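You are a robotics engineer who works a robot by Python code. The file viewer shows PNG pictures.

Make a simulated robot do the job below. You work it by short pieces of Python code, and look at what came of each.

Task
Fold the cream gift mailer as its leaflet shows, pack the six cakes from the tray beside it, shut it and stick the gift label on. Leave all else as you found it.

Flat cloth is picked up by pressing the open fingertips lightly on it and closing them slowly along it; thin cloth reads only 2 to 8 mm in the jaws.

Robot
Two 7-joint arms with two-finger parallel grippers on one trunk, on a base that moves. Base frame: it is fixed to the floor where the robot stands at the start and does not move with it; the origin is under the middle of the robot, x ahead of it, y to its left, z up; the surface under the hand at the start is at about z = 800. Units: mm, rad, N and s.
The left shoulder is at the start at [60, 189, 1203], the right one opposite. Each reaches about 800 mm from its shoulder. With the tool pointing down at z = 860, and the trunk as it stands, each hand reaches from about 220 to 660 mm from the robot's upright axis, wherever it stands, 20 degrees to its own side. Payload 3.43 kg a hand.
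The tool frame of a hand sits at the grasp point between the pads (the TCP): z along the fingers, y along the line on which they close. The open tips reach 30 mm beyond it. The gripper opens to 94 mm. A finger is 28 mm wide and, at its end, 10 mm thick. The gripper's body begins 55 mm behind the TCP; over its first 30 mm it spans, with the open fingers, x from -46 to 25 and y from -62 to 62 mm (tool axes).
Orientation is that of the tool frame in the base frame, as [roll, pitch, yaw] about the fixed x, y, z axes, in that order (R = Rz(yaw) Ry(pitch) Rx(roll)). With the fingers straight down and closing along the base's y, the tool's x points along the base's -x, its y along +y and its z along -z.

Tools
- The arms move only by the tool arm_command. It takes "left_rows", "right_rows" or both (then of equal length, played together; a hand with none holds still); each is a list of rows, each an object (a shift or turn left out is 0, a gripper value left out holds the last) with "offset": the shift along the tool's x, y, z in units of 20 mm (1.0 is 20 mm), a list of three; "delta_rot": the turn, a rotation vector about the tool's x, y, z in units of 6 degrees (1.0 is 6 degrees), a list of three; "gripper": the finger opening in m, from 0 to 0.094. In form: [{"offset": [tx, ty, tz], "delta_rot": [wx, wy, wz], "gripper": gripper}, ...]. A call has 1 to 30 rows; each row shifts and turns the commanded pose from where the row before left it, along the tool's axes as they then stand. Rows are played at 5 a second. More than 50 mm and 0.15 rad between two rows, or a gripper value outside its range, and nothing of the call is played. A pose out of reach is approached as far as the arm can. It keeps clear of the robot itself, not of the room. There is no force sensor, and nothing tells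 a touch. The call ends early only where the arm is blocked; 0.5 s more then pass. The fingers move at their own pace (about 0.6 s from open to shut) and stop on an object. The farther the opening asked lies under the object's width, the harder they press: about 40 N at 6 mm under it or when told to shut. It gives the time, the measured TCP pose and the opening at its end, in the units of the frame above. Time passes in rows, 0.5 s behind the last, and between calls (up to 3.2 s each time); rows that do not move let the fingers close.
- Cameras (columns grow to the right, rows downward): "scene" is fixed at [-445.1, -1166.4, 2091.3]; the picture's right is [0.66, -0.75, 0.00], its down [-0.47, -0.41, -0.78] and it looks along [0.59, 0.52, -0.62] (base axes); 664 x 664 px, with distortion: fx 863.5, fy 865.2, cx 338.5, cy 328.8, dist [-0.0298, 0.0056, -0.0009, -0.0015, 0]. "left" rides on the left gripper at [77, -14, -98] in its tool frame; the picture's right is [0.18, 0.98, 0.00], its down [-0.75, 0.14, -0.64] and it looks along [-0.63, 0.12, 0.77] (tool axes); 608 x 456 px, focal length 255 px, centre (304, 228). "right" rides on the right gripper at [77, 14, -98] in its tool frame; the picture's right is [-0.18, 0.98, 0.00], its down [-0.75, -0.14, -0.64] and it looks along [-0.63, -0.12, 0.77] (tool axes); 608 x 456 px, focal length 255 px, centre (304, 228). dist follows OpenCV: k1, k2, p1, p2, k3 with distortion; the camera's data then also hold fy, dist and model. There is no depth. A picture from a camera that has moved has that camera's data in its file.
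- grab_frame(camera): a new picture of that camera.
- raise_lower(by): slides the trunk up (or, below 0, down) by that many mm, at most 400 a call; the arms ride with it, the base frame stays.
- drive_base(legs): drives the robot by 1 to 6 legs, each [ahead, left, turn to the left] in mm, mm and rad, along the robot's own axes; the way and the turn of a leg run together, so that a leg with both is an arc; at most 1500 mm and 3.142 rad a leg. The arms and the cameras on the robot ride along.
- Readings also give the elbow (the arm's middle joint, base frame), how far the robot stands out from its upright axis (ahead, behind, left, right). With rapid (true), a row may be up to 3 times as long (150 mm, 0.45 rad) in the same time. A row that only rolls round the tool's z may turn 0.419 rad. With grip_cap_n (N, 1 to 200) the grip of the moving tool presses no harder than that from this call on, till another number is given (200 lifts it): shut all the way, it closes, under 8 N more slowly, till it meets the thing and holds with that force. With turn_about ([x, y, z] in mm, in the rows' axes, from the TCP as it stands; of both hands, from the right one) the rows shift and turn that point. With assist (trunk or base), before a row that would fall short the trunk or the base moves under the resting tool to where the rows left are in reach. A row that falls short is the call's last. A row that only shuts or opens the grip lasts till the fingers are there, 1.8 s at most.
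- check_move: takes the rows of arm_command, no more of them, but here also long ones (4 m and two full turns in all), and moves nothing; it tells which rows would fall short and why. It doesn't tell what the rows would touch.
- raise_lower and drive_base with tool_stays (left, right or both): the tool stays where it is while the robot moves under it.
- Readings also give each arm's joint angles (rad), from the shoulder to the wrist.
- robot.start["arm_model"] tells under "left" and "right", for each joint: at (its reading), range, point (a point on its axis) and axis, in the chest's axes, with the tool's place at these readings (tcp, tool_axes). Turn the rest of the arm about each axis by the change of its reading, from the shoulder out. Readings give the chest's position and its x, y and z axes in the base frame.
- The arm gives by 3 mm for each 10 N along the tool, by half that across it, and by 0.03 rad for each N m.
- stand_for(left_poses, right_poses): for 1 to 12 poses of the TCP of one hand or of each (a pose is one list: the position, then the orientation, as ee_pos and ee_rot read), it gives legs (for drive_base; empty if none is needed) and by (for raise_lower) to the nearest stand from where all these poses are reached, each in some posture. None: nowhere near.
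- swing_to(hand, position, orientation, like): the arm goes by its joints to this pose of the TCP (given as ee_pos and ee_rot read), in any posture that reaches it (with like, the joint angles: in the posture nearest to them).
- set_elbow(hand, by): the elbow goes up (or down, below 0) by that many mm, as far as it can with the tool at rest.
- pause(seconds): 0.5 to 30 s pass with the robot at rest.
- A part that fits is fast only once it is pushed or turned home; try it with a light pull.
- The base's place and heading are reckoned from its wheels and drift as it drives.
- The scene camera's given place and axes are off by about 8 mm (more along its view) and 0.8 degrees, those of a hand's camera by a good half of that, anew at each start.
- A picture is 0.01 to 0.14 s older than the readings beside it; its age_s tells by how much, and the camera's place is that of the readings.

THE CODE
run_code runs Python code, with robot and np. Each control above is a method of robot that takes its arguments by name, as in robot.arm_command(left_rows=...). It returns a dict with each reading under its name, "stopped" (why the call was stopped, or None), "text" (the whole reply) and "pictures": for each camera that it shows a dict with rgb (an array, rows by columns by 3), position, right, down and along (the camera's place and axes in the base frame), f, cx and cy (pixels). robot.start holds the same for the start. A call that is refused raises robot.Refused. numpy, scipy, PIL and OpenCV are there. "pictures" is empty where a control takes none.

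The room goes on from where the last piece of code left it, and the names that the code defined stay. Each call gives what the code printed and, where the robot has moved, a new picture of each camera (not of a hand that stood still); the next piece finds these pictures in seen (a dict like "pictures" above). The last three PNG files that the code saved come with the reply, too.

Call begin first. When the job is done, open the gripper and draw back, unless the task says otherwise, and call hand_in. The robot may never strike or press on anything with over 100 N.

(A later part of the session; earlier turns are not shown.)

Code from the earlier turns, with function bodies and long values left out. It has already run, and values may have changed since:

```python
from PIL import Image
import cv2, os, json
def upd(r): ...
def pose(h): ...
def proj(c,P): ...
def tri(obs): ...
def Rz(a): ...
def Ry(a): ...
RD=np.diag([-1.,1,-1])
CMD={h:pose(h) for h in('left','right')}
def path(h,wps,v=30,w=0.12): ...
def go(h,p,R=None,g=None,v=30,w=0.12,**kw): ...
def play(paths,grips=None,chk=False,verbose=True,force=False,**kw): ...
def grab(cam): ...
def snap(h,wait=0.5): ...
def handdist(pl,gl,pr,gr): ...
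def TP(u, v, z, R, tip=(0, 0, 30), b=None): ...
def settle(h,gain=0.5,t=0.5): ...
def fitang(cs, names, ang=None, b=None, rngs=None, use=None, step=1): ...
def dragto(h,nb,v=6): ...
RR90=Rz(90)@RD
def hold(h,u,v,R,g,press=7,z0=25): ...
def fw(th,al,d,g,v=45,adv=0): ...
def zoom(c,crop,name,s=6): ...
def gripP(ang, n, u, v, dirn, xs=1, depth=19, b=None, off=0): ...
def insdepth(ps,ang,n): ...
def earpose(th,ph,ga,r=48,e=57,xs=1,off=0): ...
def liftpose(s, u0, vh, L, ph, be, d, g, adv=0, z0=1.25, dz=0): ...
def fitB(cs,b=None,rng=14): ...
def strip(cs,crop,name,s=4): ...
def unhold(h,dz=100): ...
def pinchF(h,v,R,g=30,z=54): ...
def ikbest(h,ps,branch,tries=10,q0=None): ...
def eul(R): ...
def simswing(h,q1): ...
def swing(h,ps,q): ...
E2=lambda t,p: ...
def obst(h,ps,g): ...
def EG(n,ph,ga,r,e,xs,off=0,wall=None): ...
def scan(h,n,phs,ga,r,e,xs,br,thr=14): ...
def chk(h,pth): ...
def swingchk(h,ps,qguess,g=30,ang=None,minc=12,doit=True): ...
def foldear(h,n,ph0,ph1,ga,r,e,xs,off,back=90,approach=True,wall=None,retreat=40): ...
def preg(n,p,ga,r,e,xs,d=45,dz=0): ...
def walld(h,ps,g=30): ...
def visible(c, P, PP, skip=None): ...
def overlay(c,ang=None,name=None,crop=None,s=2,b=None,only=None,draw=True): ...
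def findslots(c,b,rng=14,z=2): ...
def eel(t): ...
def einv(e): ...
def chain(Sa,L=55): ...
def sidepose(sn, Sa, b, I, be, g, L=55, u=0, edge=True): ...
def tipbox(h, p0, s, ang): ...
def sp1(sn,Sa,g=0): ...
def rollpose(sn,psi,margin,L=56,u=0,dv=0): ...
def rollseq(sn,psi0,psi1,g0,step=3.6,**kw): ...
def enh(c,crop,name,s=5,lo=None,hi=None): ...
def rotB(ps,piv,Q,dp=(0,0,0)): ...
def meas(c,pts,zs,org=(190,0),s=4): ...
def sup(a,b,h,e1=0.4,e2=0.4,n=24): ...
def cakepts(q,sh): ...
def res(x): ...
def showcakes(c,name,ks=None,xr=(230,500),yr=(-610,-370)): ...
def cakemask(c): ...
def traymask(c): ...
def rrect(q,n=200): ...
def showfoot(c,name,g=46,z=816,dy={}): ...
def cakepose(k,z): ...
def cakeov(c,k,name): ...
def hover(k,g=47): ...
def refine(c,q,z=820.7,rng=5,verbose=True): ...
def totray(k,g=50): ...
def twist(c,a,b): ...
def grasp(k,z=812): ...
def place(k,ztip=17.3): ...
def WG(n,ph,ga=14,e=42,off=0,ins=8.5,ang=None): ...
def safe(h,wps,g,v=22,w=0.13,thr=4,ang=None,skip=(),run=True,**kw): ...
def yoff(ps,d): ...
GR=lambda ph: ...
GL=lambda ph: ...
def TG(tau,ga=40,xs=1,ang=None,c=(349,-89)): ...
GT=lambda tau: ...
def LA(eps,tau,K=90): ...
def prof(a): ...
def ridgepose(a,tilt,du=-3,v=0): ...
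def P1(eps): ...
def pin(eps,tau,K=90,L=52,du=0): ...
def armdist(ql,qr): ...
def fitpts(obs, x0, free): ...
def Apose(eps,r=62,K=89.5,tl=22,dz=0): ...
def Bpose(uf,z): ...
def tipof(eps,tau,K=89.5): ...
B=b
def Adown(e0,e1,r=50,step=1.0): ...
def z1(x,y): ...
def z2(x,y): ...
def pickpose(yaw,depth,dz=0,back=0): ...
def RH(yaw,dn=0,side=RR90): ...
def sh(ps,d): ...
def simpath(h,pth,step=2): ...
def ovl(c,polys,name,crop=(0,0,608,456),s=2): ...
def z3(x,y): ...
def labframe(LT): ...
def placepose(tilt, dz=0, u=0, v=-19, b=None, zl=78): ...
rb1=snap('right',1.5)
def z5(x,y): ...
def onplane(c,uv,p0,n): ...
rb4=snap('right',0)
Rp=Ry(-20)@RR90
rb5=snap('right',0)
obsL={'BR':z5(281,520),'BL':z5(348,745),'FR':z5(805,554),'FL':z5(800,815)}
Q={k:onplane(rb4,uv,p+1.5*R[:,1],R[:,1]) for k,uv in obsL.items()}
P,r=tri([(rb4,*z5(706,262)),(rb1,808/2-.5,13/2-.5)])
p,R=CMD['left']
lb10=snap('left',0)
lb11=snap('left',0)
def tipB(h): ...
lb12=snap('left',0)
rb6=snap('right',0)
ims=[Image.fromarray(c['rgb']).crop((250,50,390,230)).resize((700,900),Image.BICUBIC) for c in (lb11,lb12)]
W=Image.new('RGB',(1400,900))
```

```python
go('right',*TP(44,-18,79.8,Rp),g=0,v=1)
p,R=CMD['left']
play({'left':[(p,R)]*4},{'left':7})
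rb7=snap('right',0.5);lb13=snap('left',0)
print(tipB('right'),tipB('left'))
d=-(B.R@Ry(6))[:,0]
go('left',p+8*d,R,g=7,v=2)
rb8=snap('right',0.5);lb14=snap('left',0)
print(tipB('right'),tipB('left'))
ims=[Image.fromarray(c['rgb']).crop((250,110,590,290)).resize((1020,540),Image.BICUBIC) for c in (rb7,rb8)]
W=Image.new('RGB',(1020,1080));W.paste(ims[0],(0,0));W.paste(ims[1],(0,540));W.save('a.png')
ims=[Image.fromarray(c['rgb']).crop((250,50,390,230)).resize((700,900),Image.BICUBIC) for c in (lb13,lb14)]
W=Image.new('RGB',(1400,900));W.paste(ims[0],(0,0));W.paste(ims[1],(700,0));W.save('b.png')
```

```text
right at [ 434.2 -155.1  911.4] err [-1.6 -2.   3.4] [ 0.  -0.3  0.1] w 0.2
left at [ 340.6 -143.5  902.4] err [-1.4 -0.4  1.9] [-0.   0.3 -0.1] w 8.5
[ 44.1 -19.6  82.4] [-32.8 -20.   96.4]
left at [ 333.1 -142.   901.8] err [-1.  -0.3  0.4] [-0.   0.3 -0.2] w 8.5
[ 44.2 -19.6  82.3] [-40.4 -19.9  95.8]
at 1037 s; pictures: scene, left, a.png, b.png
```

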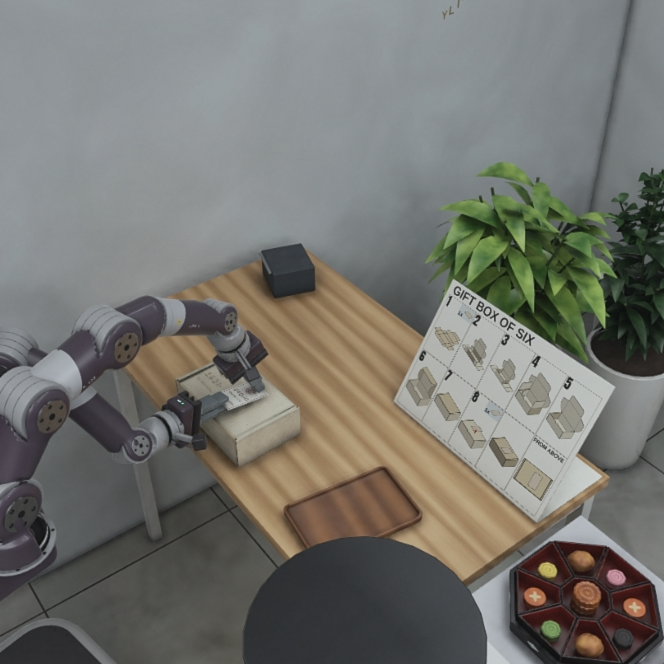

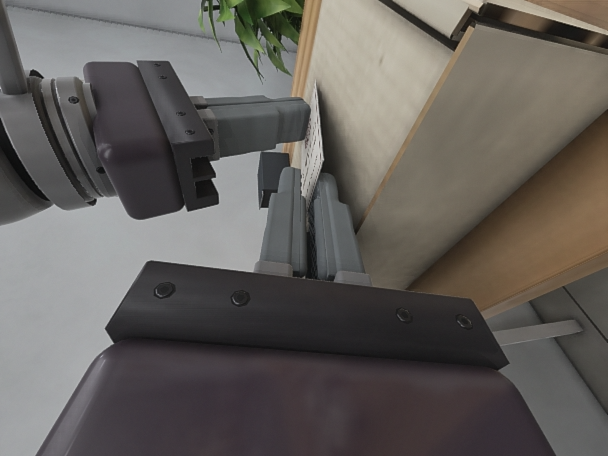

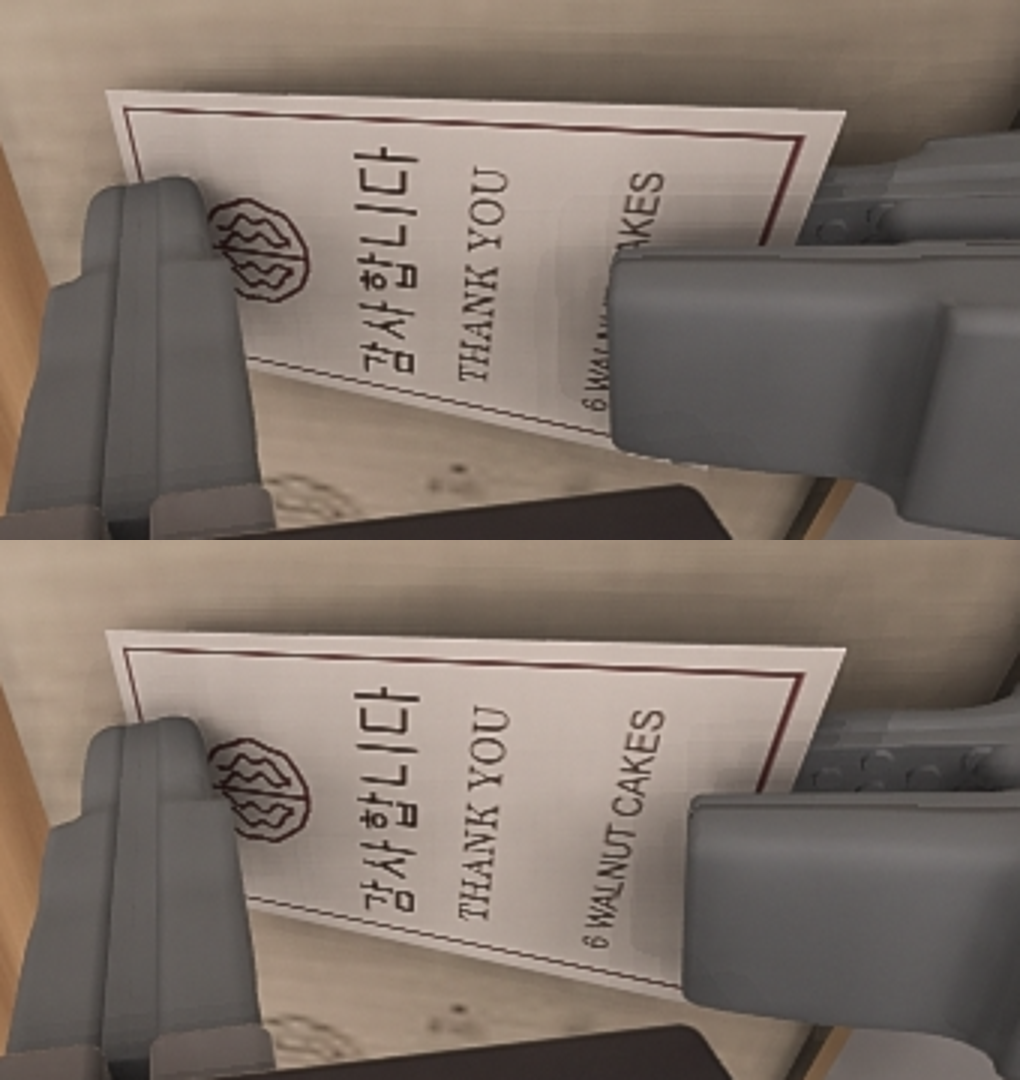

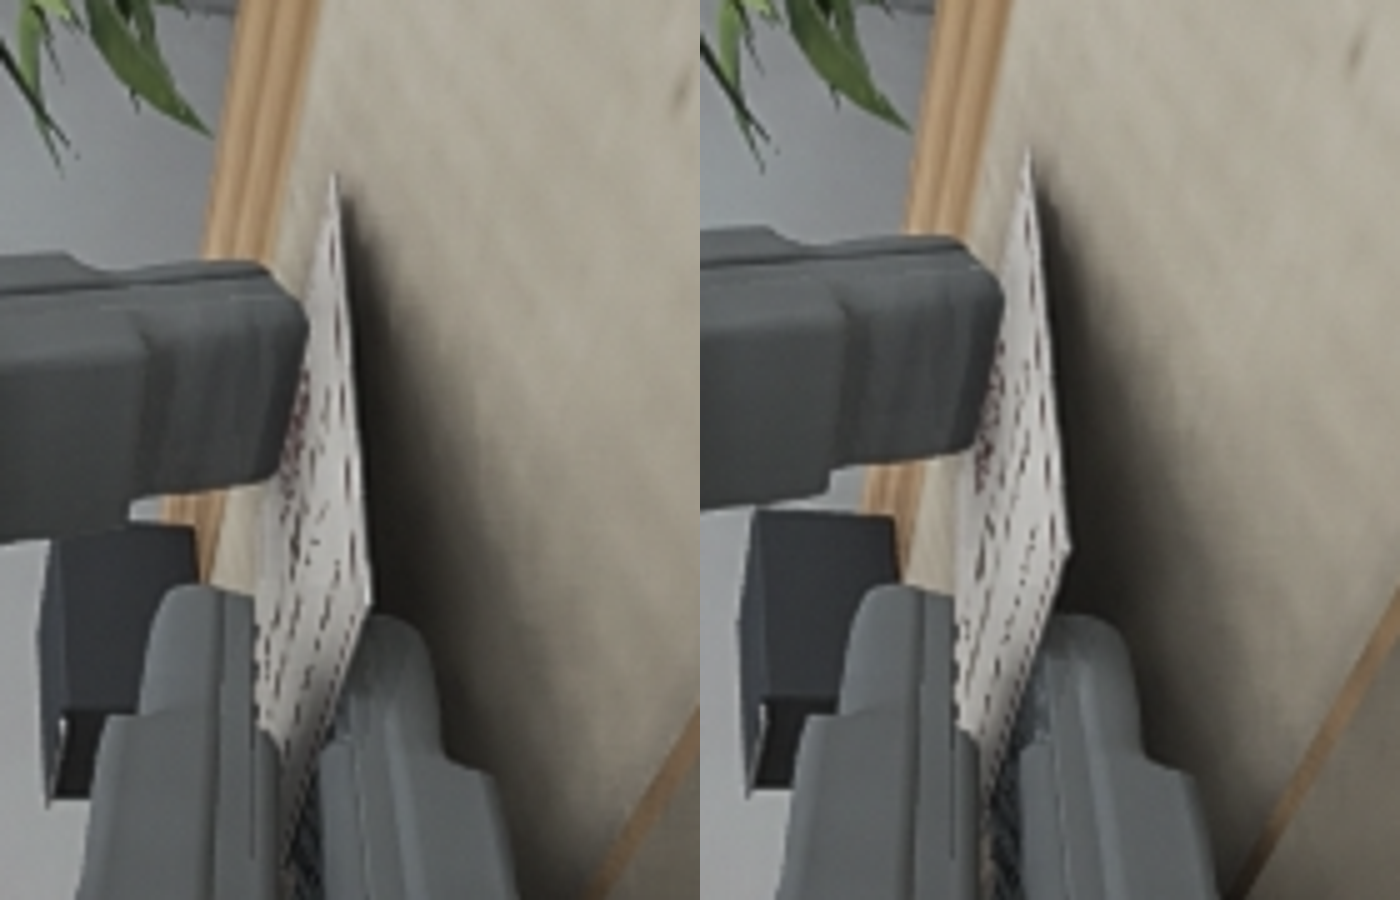

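```python
p,R=CMD['left']
go('left',p+20*d,R,g=8.5,v=2)
rb9=snap('right',0.8);lb15=snap('left',0)
print(tipB('right'),tipB('left'))
zoom(rb9,(250,100,590,290),'a.png',4)
zoom(lb15,(250,40,420,240),'b.png',5)
```

```text
left at [ 311.7 -138.5  905.1] err [-2.9 -0.3  1.7] [-0.3 -0.  -0.1] w 8.4
[ 42.8 -18.9  81.2] [-61.7 -20.2  98.8]
at 1041 s; pictures: scene, left, a.png, b.png
```

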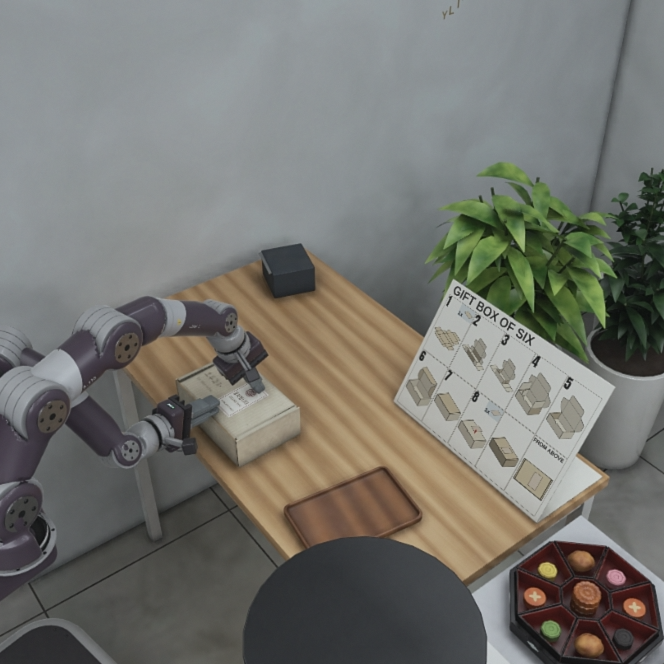

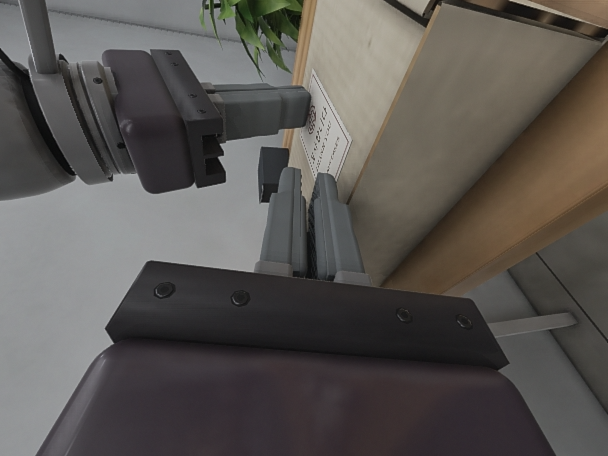

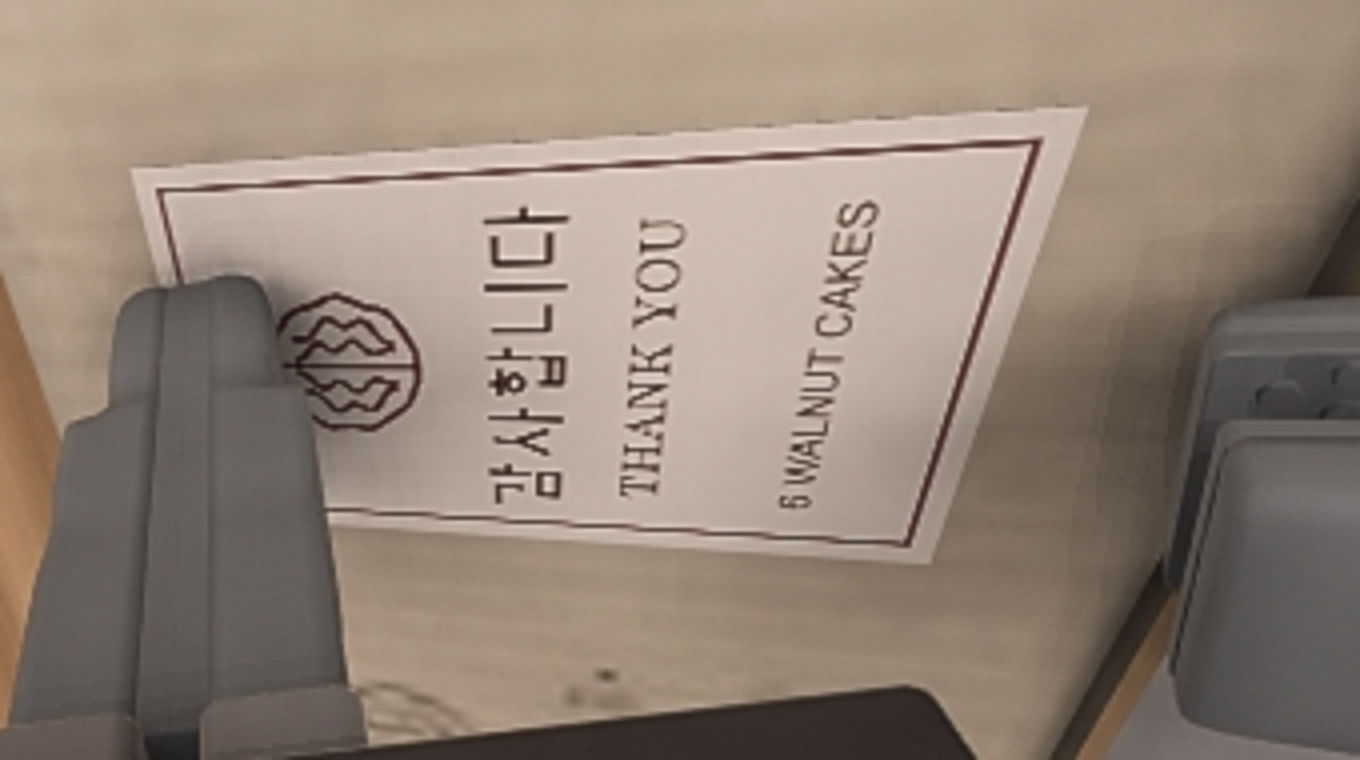

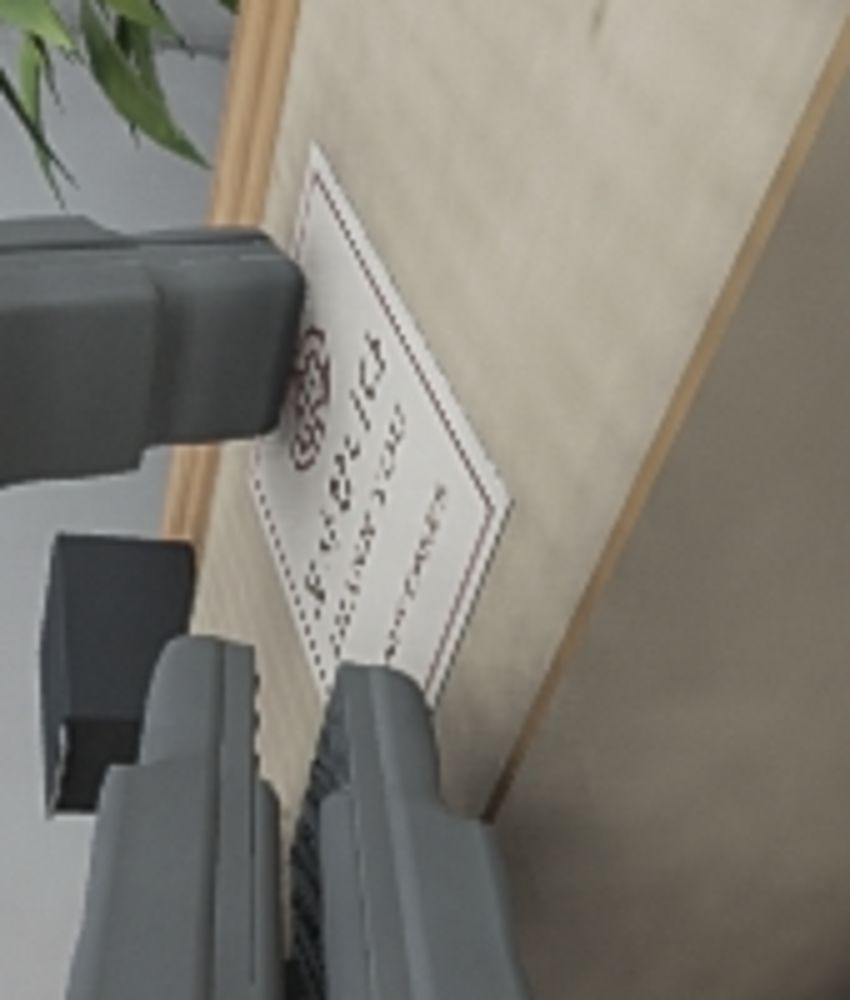

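```python
p,R=CMD['left']
safe('left',[(p+45*d+[0,0,5],R)],8.5,v=12)
go('right',*TP(43,-18,77.3,Rp),g=0,v=1)
upd(robot.pause(seconds=1.5));print('press far',tipB('right'))
pl=[snap('left',0)]
go('right',*TP(43,-18,92,Rp),g=0,v=5)
Rq=Ry(-10)@RR90
wps=[TP(4,-18,90,Rq),TP(4,-18,80,Rq)]
chk('right',path('right',wps+[TP(4,-18,72,Rq),TP(-30,-18,90,Rq),TP(-30,-18,70,Rq)],12))
play({'right':path('right',wps[:1],12)+path('right',wps[:1],12)[-1:]},{'right':0})
go('right',*wps[1],g=0,v=3)
print(tipB('right'))
for z in (78,76,74.5):
    go('right',*TP(4,-18,z,Rq),g=0,v=1);upd(robot.pause(seconds=0.5));t=tipB('right');print(z,t)
    if t[2]-z>3: break
pl.append(snap('left',1))
ims=[Image.fromarray(c['rgb']).crop((240,0,480,230)).resize((720,690),Image.BICUBIC) for c in pl]
W=Image.new('RGB',(1440,690));W.paste(ims[0],(0,0));W.paste(ims[1],(720,0));W.save('a.png')
```

```text
left at [ 268.2 -128.   912.7] err [-2.3  2.2 -0.4] [-0.2  0.2 -0.1] w 8.4
right at [ 434.3 -153.6  909. ] err [-0.5 -0.7  3.5] [-0.  -0.   0.1] w 0.2
press far [ 42.6 -18.7  80.7]
right at [ 434.8 -152.7  919.6] err [-0.   0.2 -0.6] [0.1 0.1 0.2] w 0.2
every row is in reach
right at [ 399.  -148.2  920.1] err [-2.4 -1.3  0.6] [-0.  -0.2  0.2] w 0.2
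right at [ 400.  -148.4  910.9] err [-1.4 -1.5  1.4] [-0.  -0.2  0. ] w 0.2
[  3.  -19.8  81.4]
right at [ 399.6 -147.7  906.8] err [-1.8 -0.8 -0.7] [-0.  -0.2  0. ] w 0.2
78 [  2.6 -19.2  77.5]
right at [ 399.9 -145.4  905.7] err [-1.5  1.5  0.2] [ 0.1 -0.4  0. ] w 0.2
76 [  2.3 -16.8  76.2]
right at [ 400.  -145.4  905.6] err [-1.4  1.5  1.6] [ 0.1 -0.1  0.1] w 0.2
74.5 [  2.4 -16.8  76.1]
at 1052 s; pictures: scene, right, left, a.png
```

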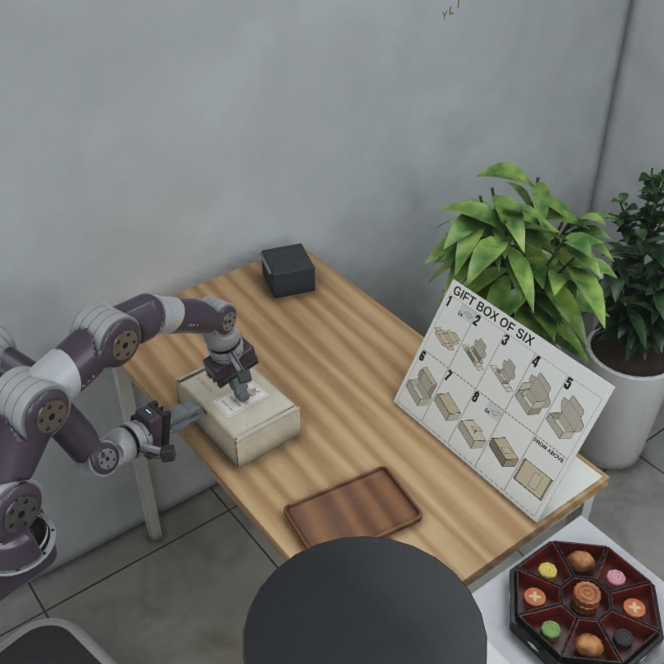

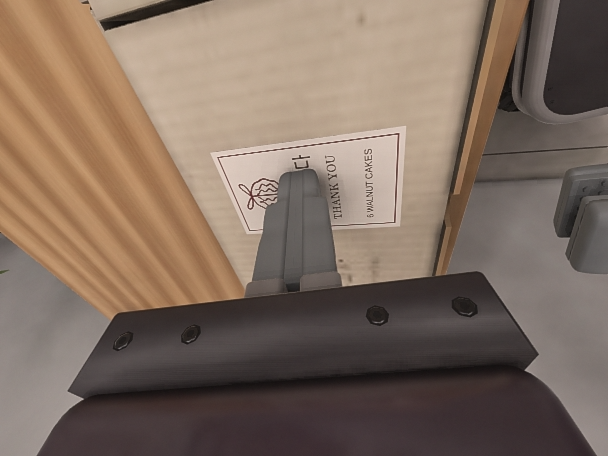

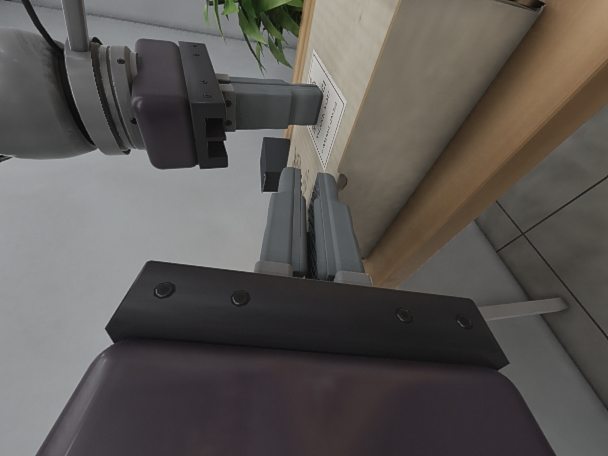

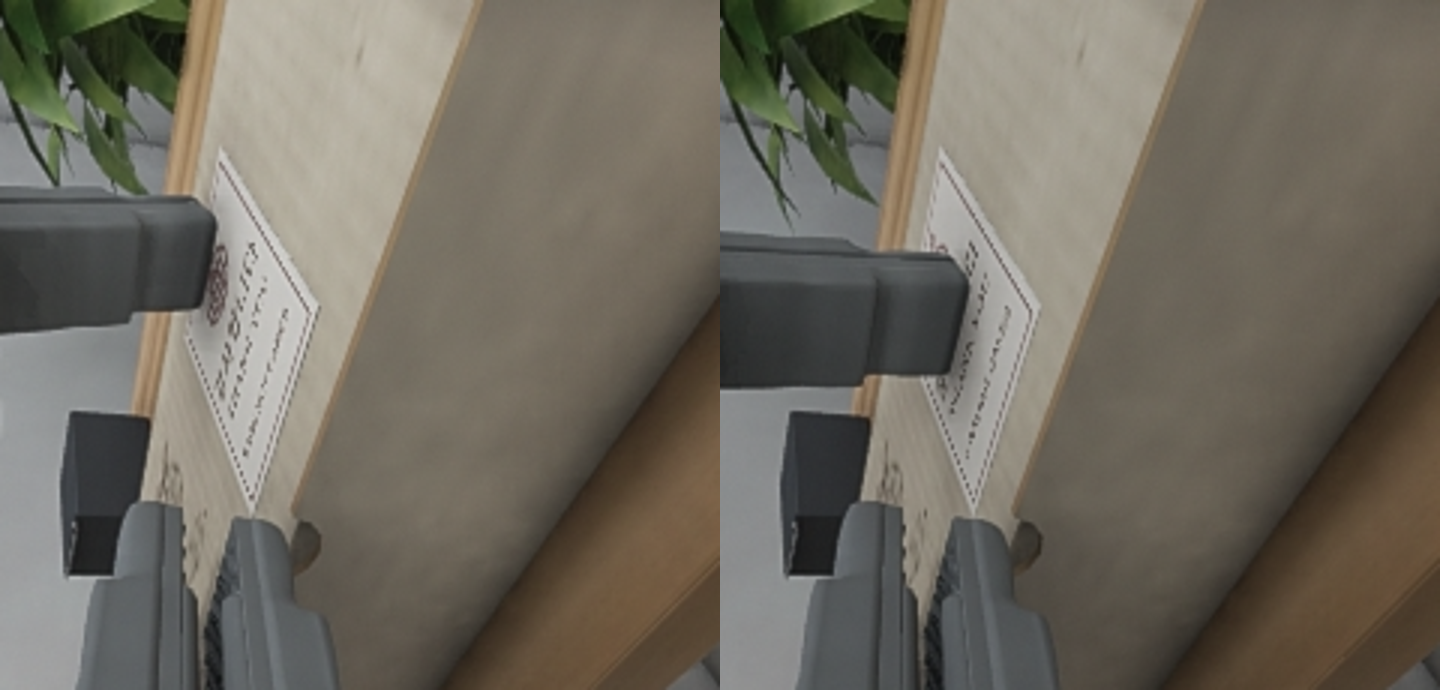

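```python
go('right',*TP(4,-17,72.8,Rq),g=0,v=1);upd(robot.pause(seconds=1.5));print('mid',tipB('right'))
go('right',*TP(3,-17,89,Rq),g=0,v=5)
def pressat(u,v,zs,lag=3,hold=1.5):
    go('right',*TP(u,v,89,Rq),g=0,v=12,verbose=False)
    go('right',*TP(u,v,79,Rq),g=0,v=3,verbose=False)
    for z in zs:
        go('right',*TP(u,v,z,Rq),g=0,v=1,verbose=False);t=tipB('right');print(z,t)
        if t[2]-z>lag: break
    upd(robot.pause(seconds=hold));print('held',tipB('right'))
    c=snap('left',0)
    go('right',*TP(u,v,89,Rq),g=0,v=5,verbose=False)
    return c
print(handdist(CMD['left'],8.5,TP(-32,-18,70,Rq),0))
c=pressat(-32,-18,(76,74,72.5,71.3))
zoom(c,(240,0,480,230),'a.png',4)
```

```text
right at [ 399.9 -145.4  905.5] err [-1.7  0.5  3.2] [-0.2 -0.3  0.1] w 0.2
mid [  2.5 -16.9  75.9]
right at [ 399.3 -147.6  917.4] err [-1.3 -1.9 -1.1] [-0.  -0.1  0.2] w 0.2
(22.9, 'tip-', 'body')
76 [-31.2 -18.6  76.6]
74 [-31.2 -18.5  76.3]
72.5 [-31.2 -18.5  76.1]
held [-31.4 -19.3  74.3]
at 1062 s; pictures: scene, right, a.png
```

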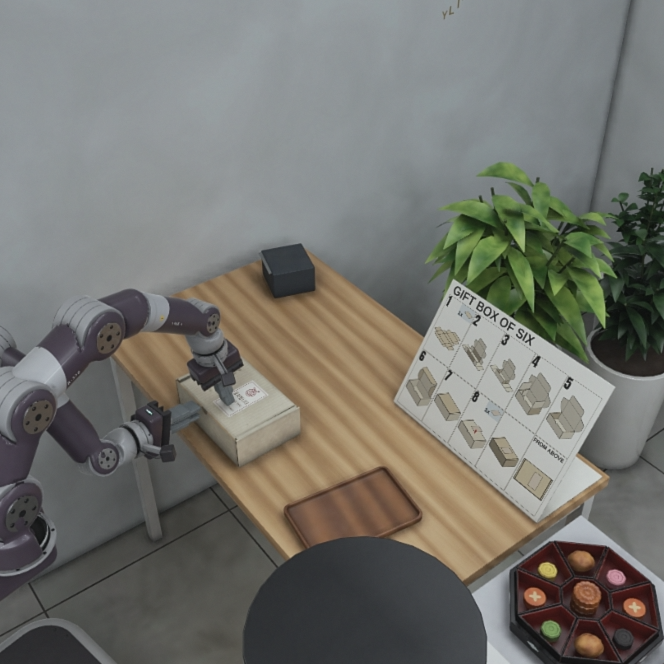

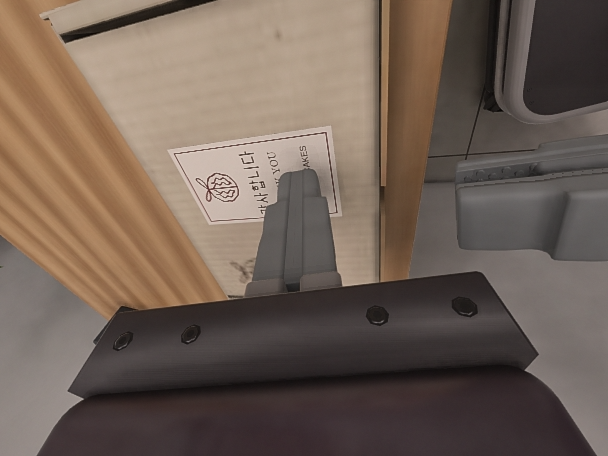

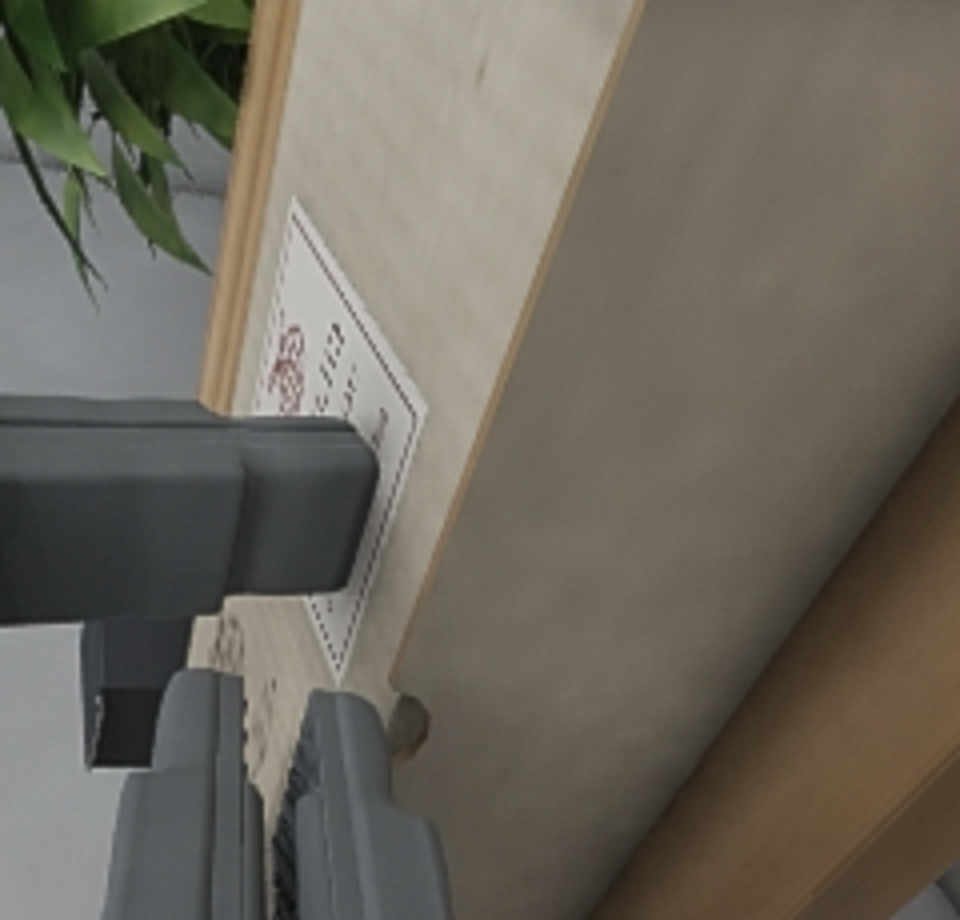

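```python
Rv=Ry(-12)@RR90
vw=TP(0,-55,135,Rv)
safe('right',[TP(-20,-25,110,Rq),vw],0,v=15)
p,R=CMD['right'];play({'right':[(p,R)]*4},{'right':94})
v1=snap('right',1.5);l1=snap('left',0)
play({'right':[(p,R)]*4},{'right':0})
go('right',*TP(10,-17,89,Rq),g=0,v=14,verbose=False)
go('right',*TP(10,-17,79,Rq),g=0,v=3,verbose=False)
go('right',*TP(10,-17,75.2,Rq),g=0,v=1);print(tipB('right'))
r0=snap('right',0.5)
go('right',*TP(10,-23,75.2,Rq),g=0,v=1);print(tipB('right'))
r1=snap('right',0.5)
go('right',*TP(10,-22,89,Rq),g=0,v=4,verbose=False)
safe('right',[vw],0,v=15)
p,R=CMD['right'];play({'right':[(p,R)]*4},{'right':94})
v2=snap('right',1.5);l2=snap('left',0)
def topview(c,s=3):
    us=np.arange(95,-95,-1/s);vs=np.arange(135,-135,-1/s);U,V=np.meshgrid(us,vs,indexing='ij')
    P=np.stack([U.ravel(),V.ravel(),np.full(U.size,876.5)],1)@B.R.T+B.o*[1,1,0]
    uv=proj(c,P).astype(np.float32).reshape(U.shape+(2,))
    return Image.fromarray(cv2.remap(c['rgb'],uv[...,0],uv[...,1],cv2.INTER_CUBIC))
W=Image.new('RGB',(810,1140));W.paste(topview(v1),(0,0));W.paste(topview(v2),(0,570));W.save('a.png')
ims=[Image.fromarray(c['rgb']).crop((180,0,520,300)).resize((680,600),Image.BICUBIC) for c in (r0,r1)]
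W=Image.new('RGB',(1360,600));W.paste(ims[0],(0,0));W.paste(ims[1],(680,0));W.save('b.png')
ims=[Image.fromarray(c['rgb']).crop((270,0,450,200)).resize((720,800),Image.BICUBIC) for c in (l1,l2)]
W=Image.new('RGB',(1440,800));W.paste(ims[0],(0,0));W.paste(ims[1],(720,0));W.save('c.png')
```

```text
right at [ 390.2 -183.6  963.5] err [ 0.3 -1.2 -0.8] [0.3 0.1 0.2] w 0.2
right at [ 389.5 -183.9  963.7] err [-0.4 -1.5 -0.6] [0.  0.1 0.2] w 93.5
right at [ 389.4 -183.9  963.5] err [-0.5 -1.5 -0.8] [-0.2 -0.1  0.3] w 0.0
right at [ 406.5 -148.6  906.9] err [-1.  -1.7  2.2] [0.2 0.  0.1] w 0.0
[  9.3 -18.7  77.4]
right at [ 406.4 -152.   907.3] err [-0.   0.8  2.6] [ 0.5 -0.3  0.2] w 0.0
[  9.9 -21.9  77.8]
right at [ 388.4 -182.2  965. ] err [-1.5  0.2  0.7] [ 0.3 -0.1  0.1] w 0.0
right at [ 389.  -181.4  964.6] err [-0.9  1.   0.3] [-0.   0.1  0.2] w 93.4
at 1082 s; pictures: scene, right, a.png, b.png, c.png
```

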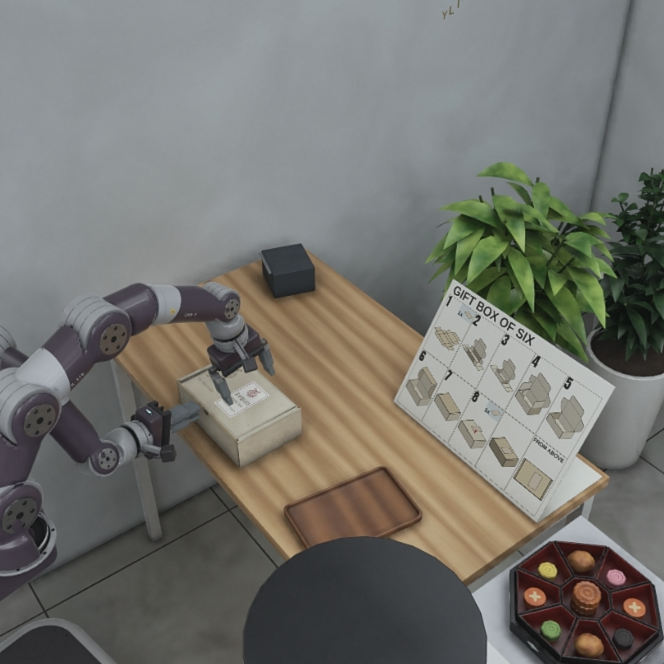

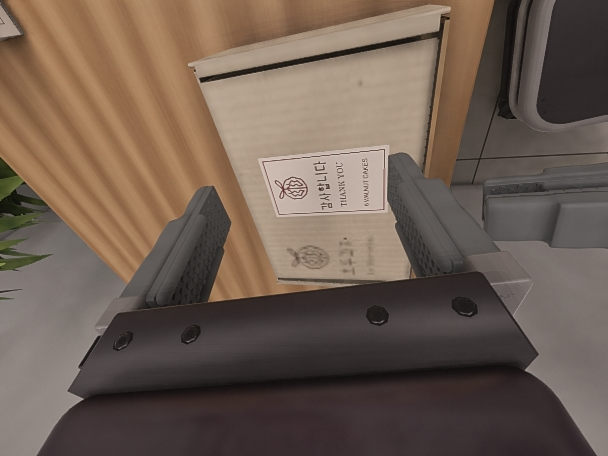

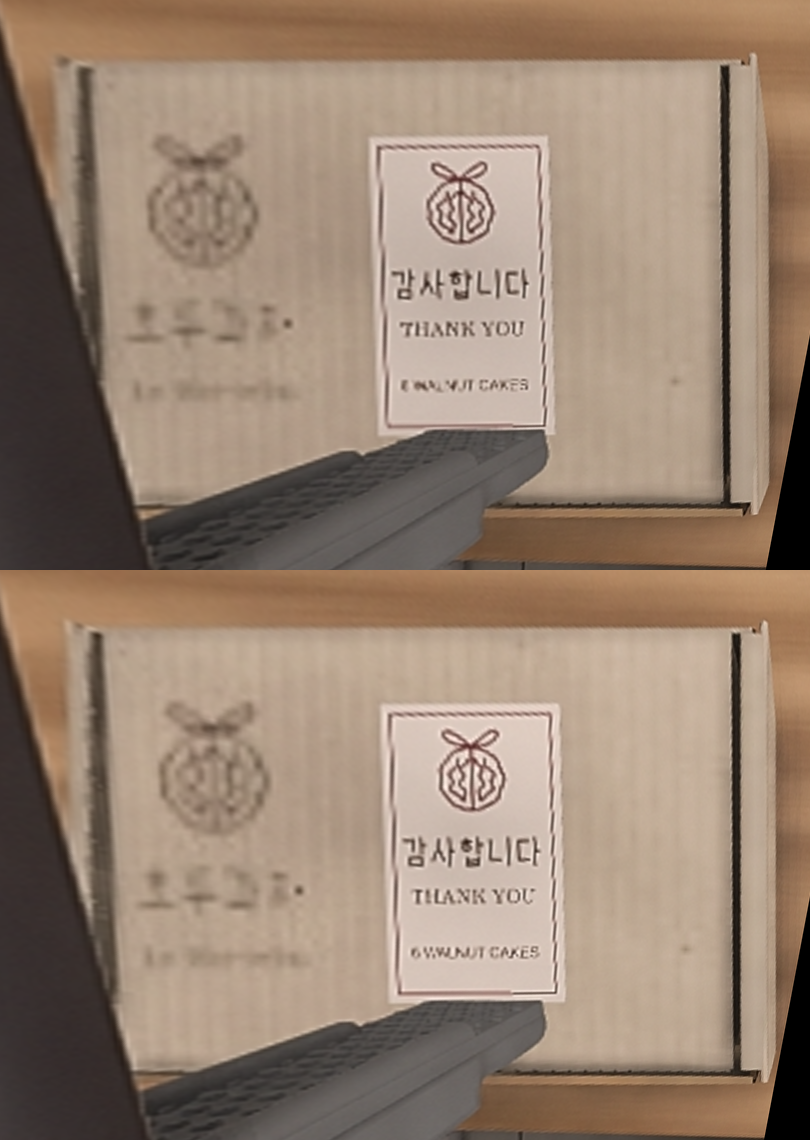

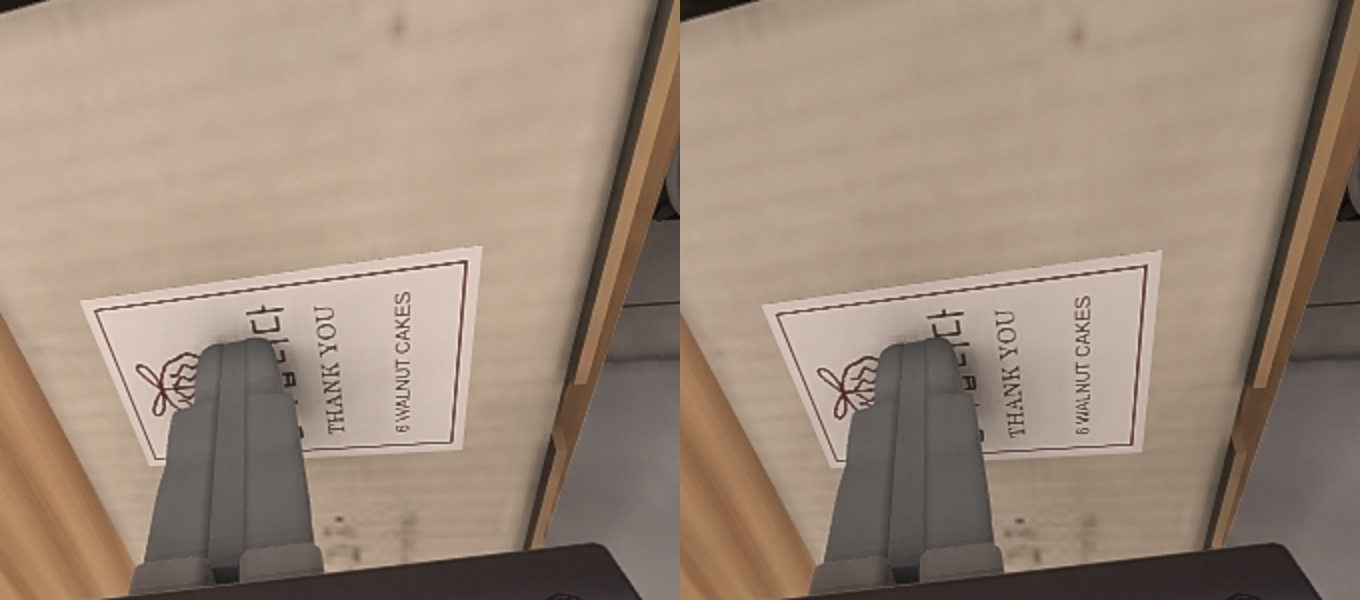

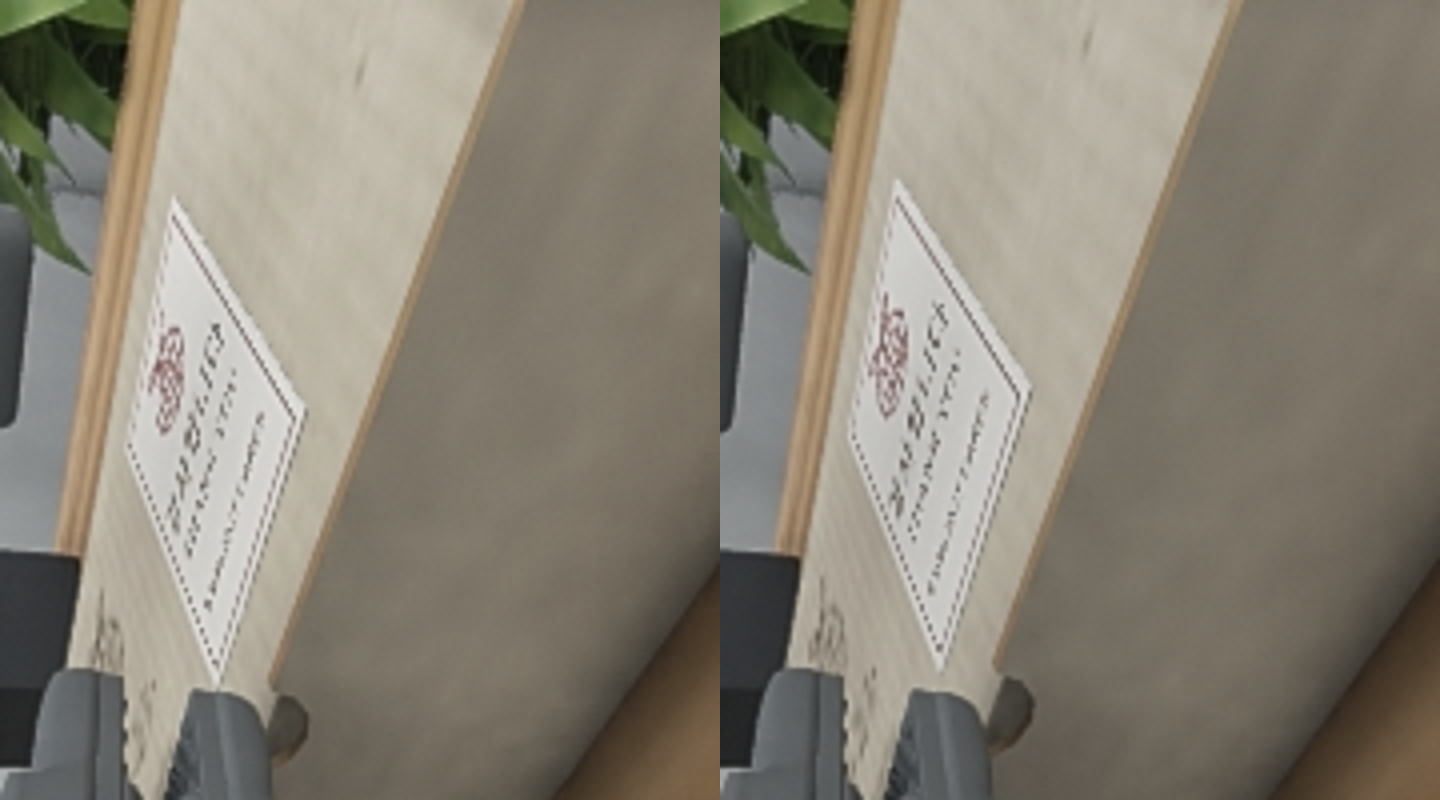

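```python
safe('right',[TP(0,-120,190,Ry(-18)@RR90),((330,-380,1010),Ry(-15)@Rz(45)@RD)],90,v=28,w=0.13)
p,R=CMD['left']
safe('left',[(p+[-10,10,70],R)],8.5,v=20)
wps=[(np.array([320,120,1030.]),RH(-10,15))]
chk('left',path('left',wps,25))
safe('left',wps,90,v=25)
upd(robot.pause(seconds=3))
sc=grab('scene')
s0=robot.start['pictures']['scene']['rgb']
W=Image.new('RGB',(1328,664));W.paste(Image.fromarray(s0),(0,0));W.paste(Image.fromarray(sc['rgb']),(664,0));W.save('a.png')
zoom(sc,(160,330,330,480),'b.png',6)
df=np.abs(cv2.GaussianBlur(s0,(0,0),1).astype(int)-cv2.GaussianBlur(sc['rgb'],(0,0),1).astype(int)).max(2)
Image.fromarray(np.clip(df*4,0,255).astype(np.uint8)).resize((996,996)).save('c.png')
```

```text
right at [ 330.9 -381.9 1010.4] err [ 0.9 -1.9  0.4] [ 0.4 -0.  -0. ] w 89.7
left at [ 258.3 -120.4  982.6] err [-2.2 -0.2 -0.5] [-0.1  0.2  0. ] w 8.4
every row is in reach
left at [ 318.9  120.9 1030.7] err [-1.1  0.9  0.7] [-0.  -0.1 -0.1] w 90.1
at 1091 s; pictures: scene, right, left, a.png, b.png, c.png
```

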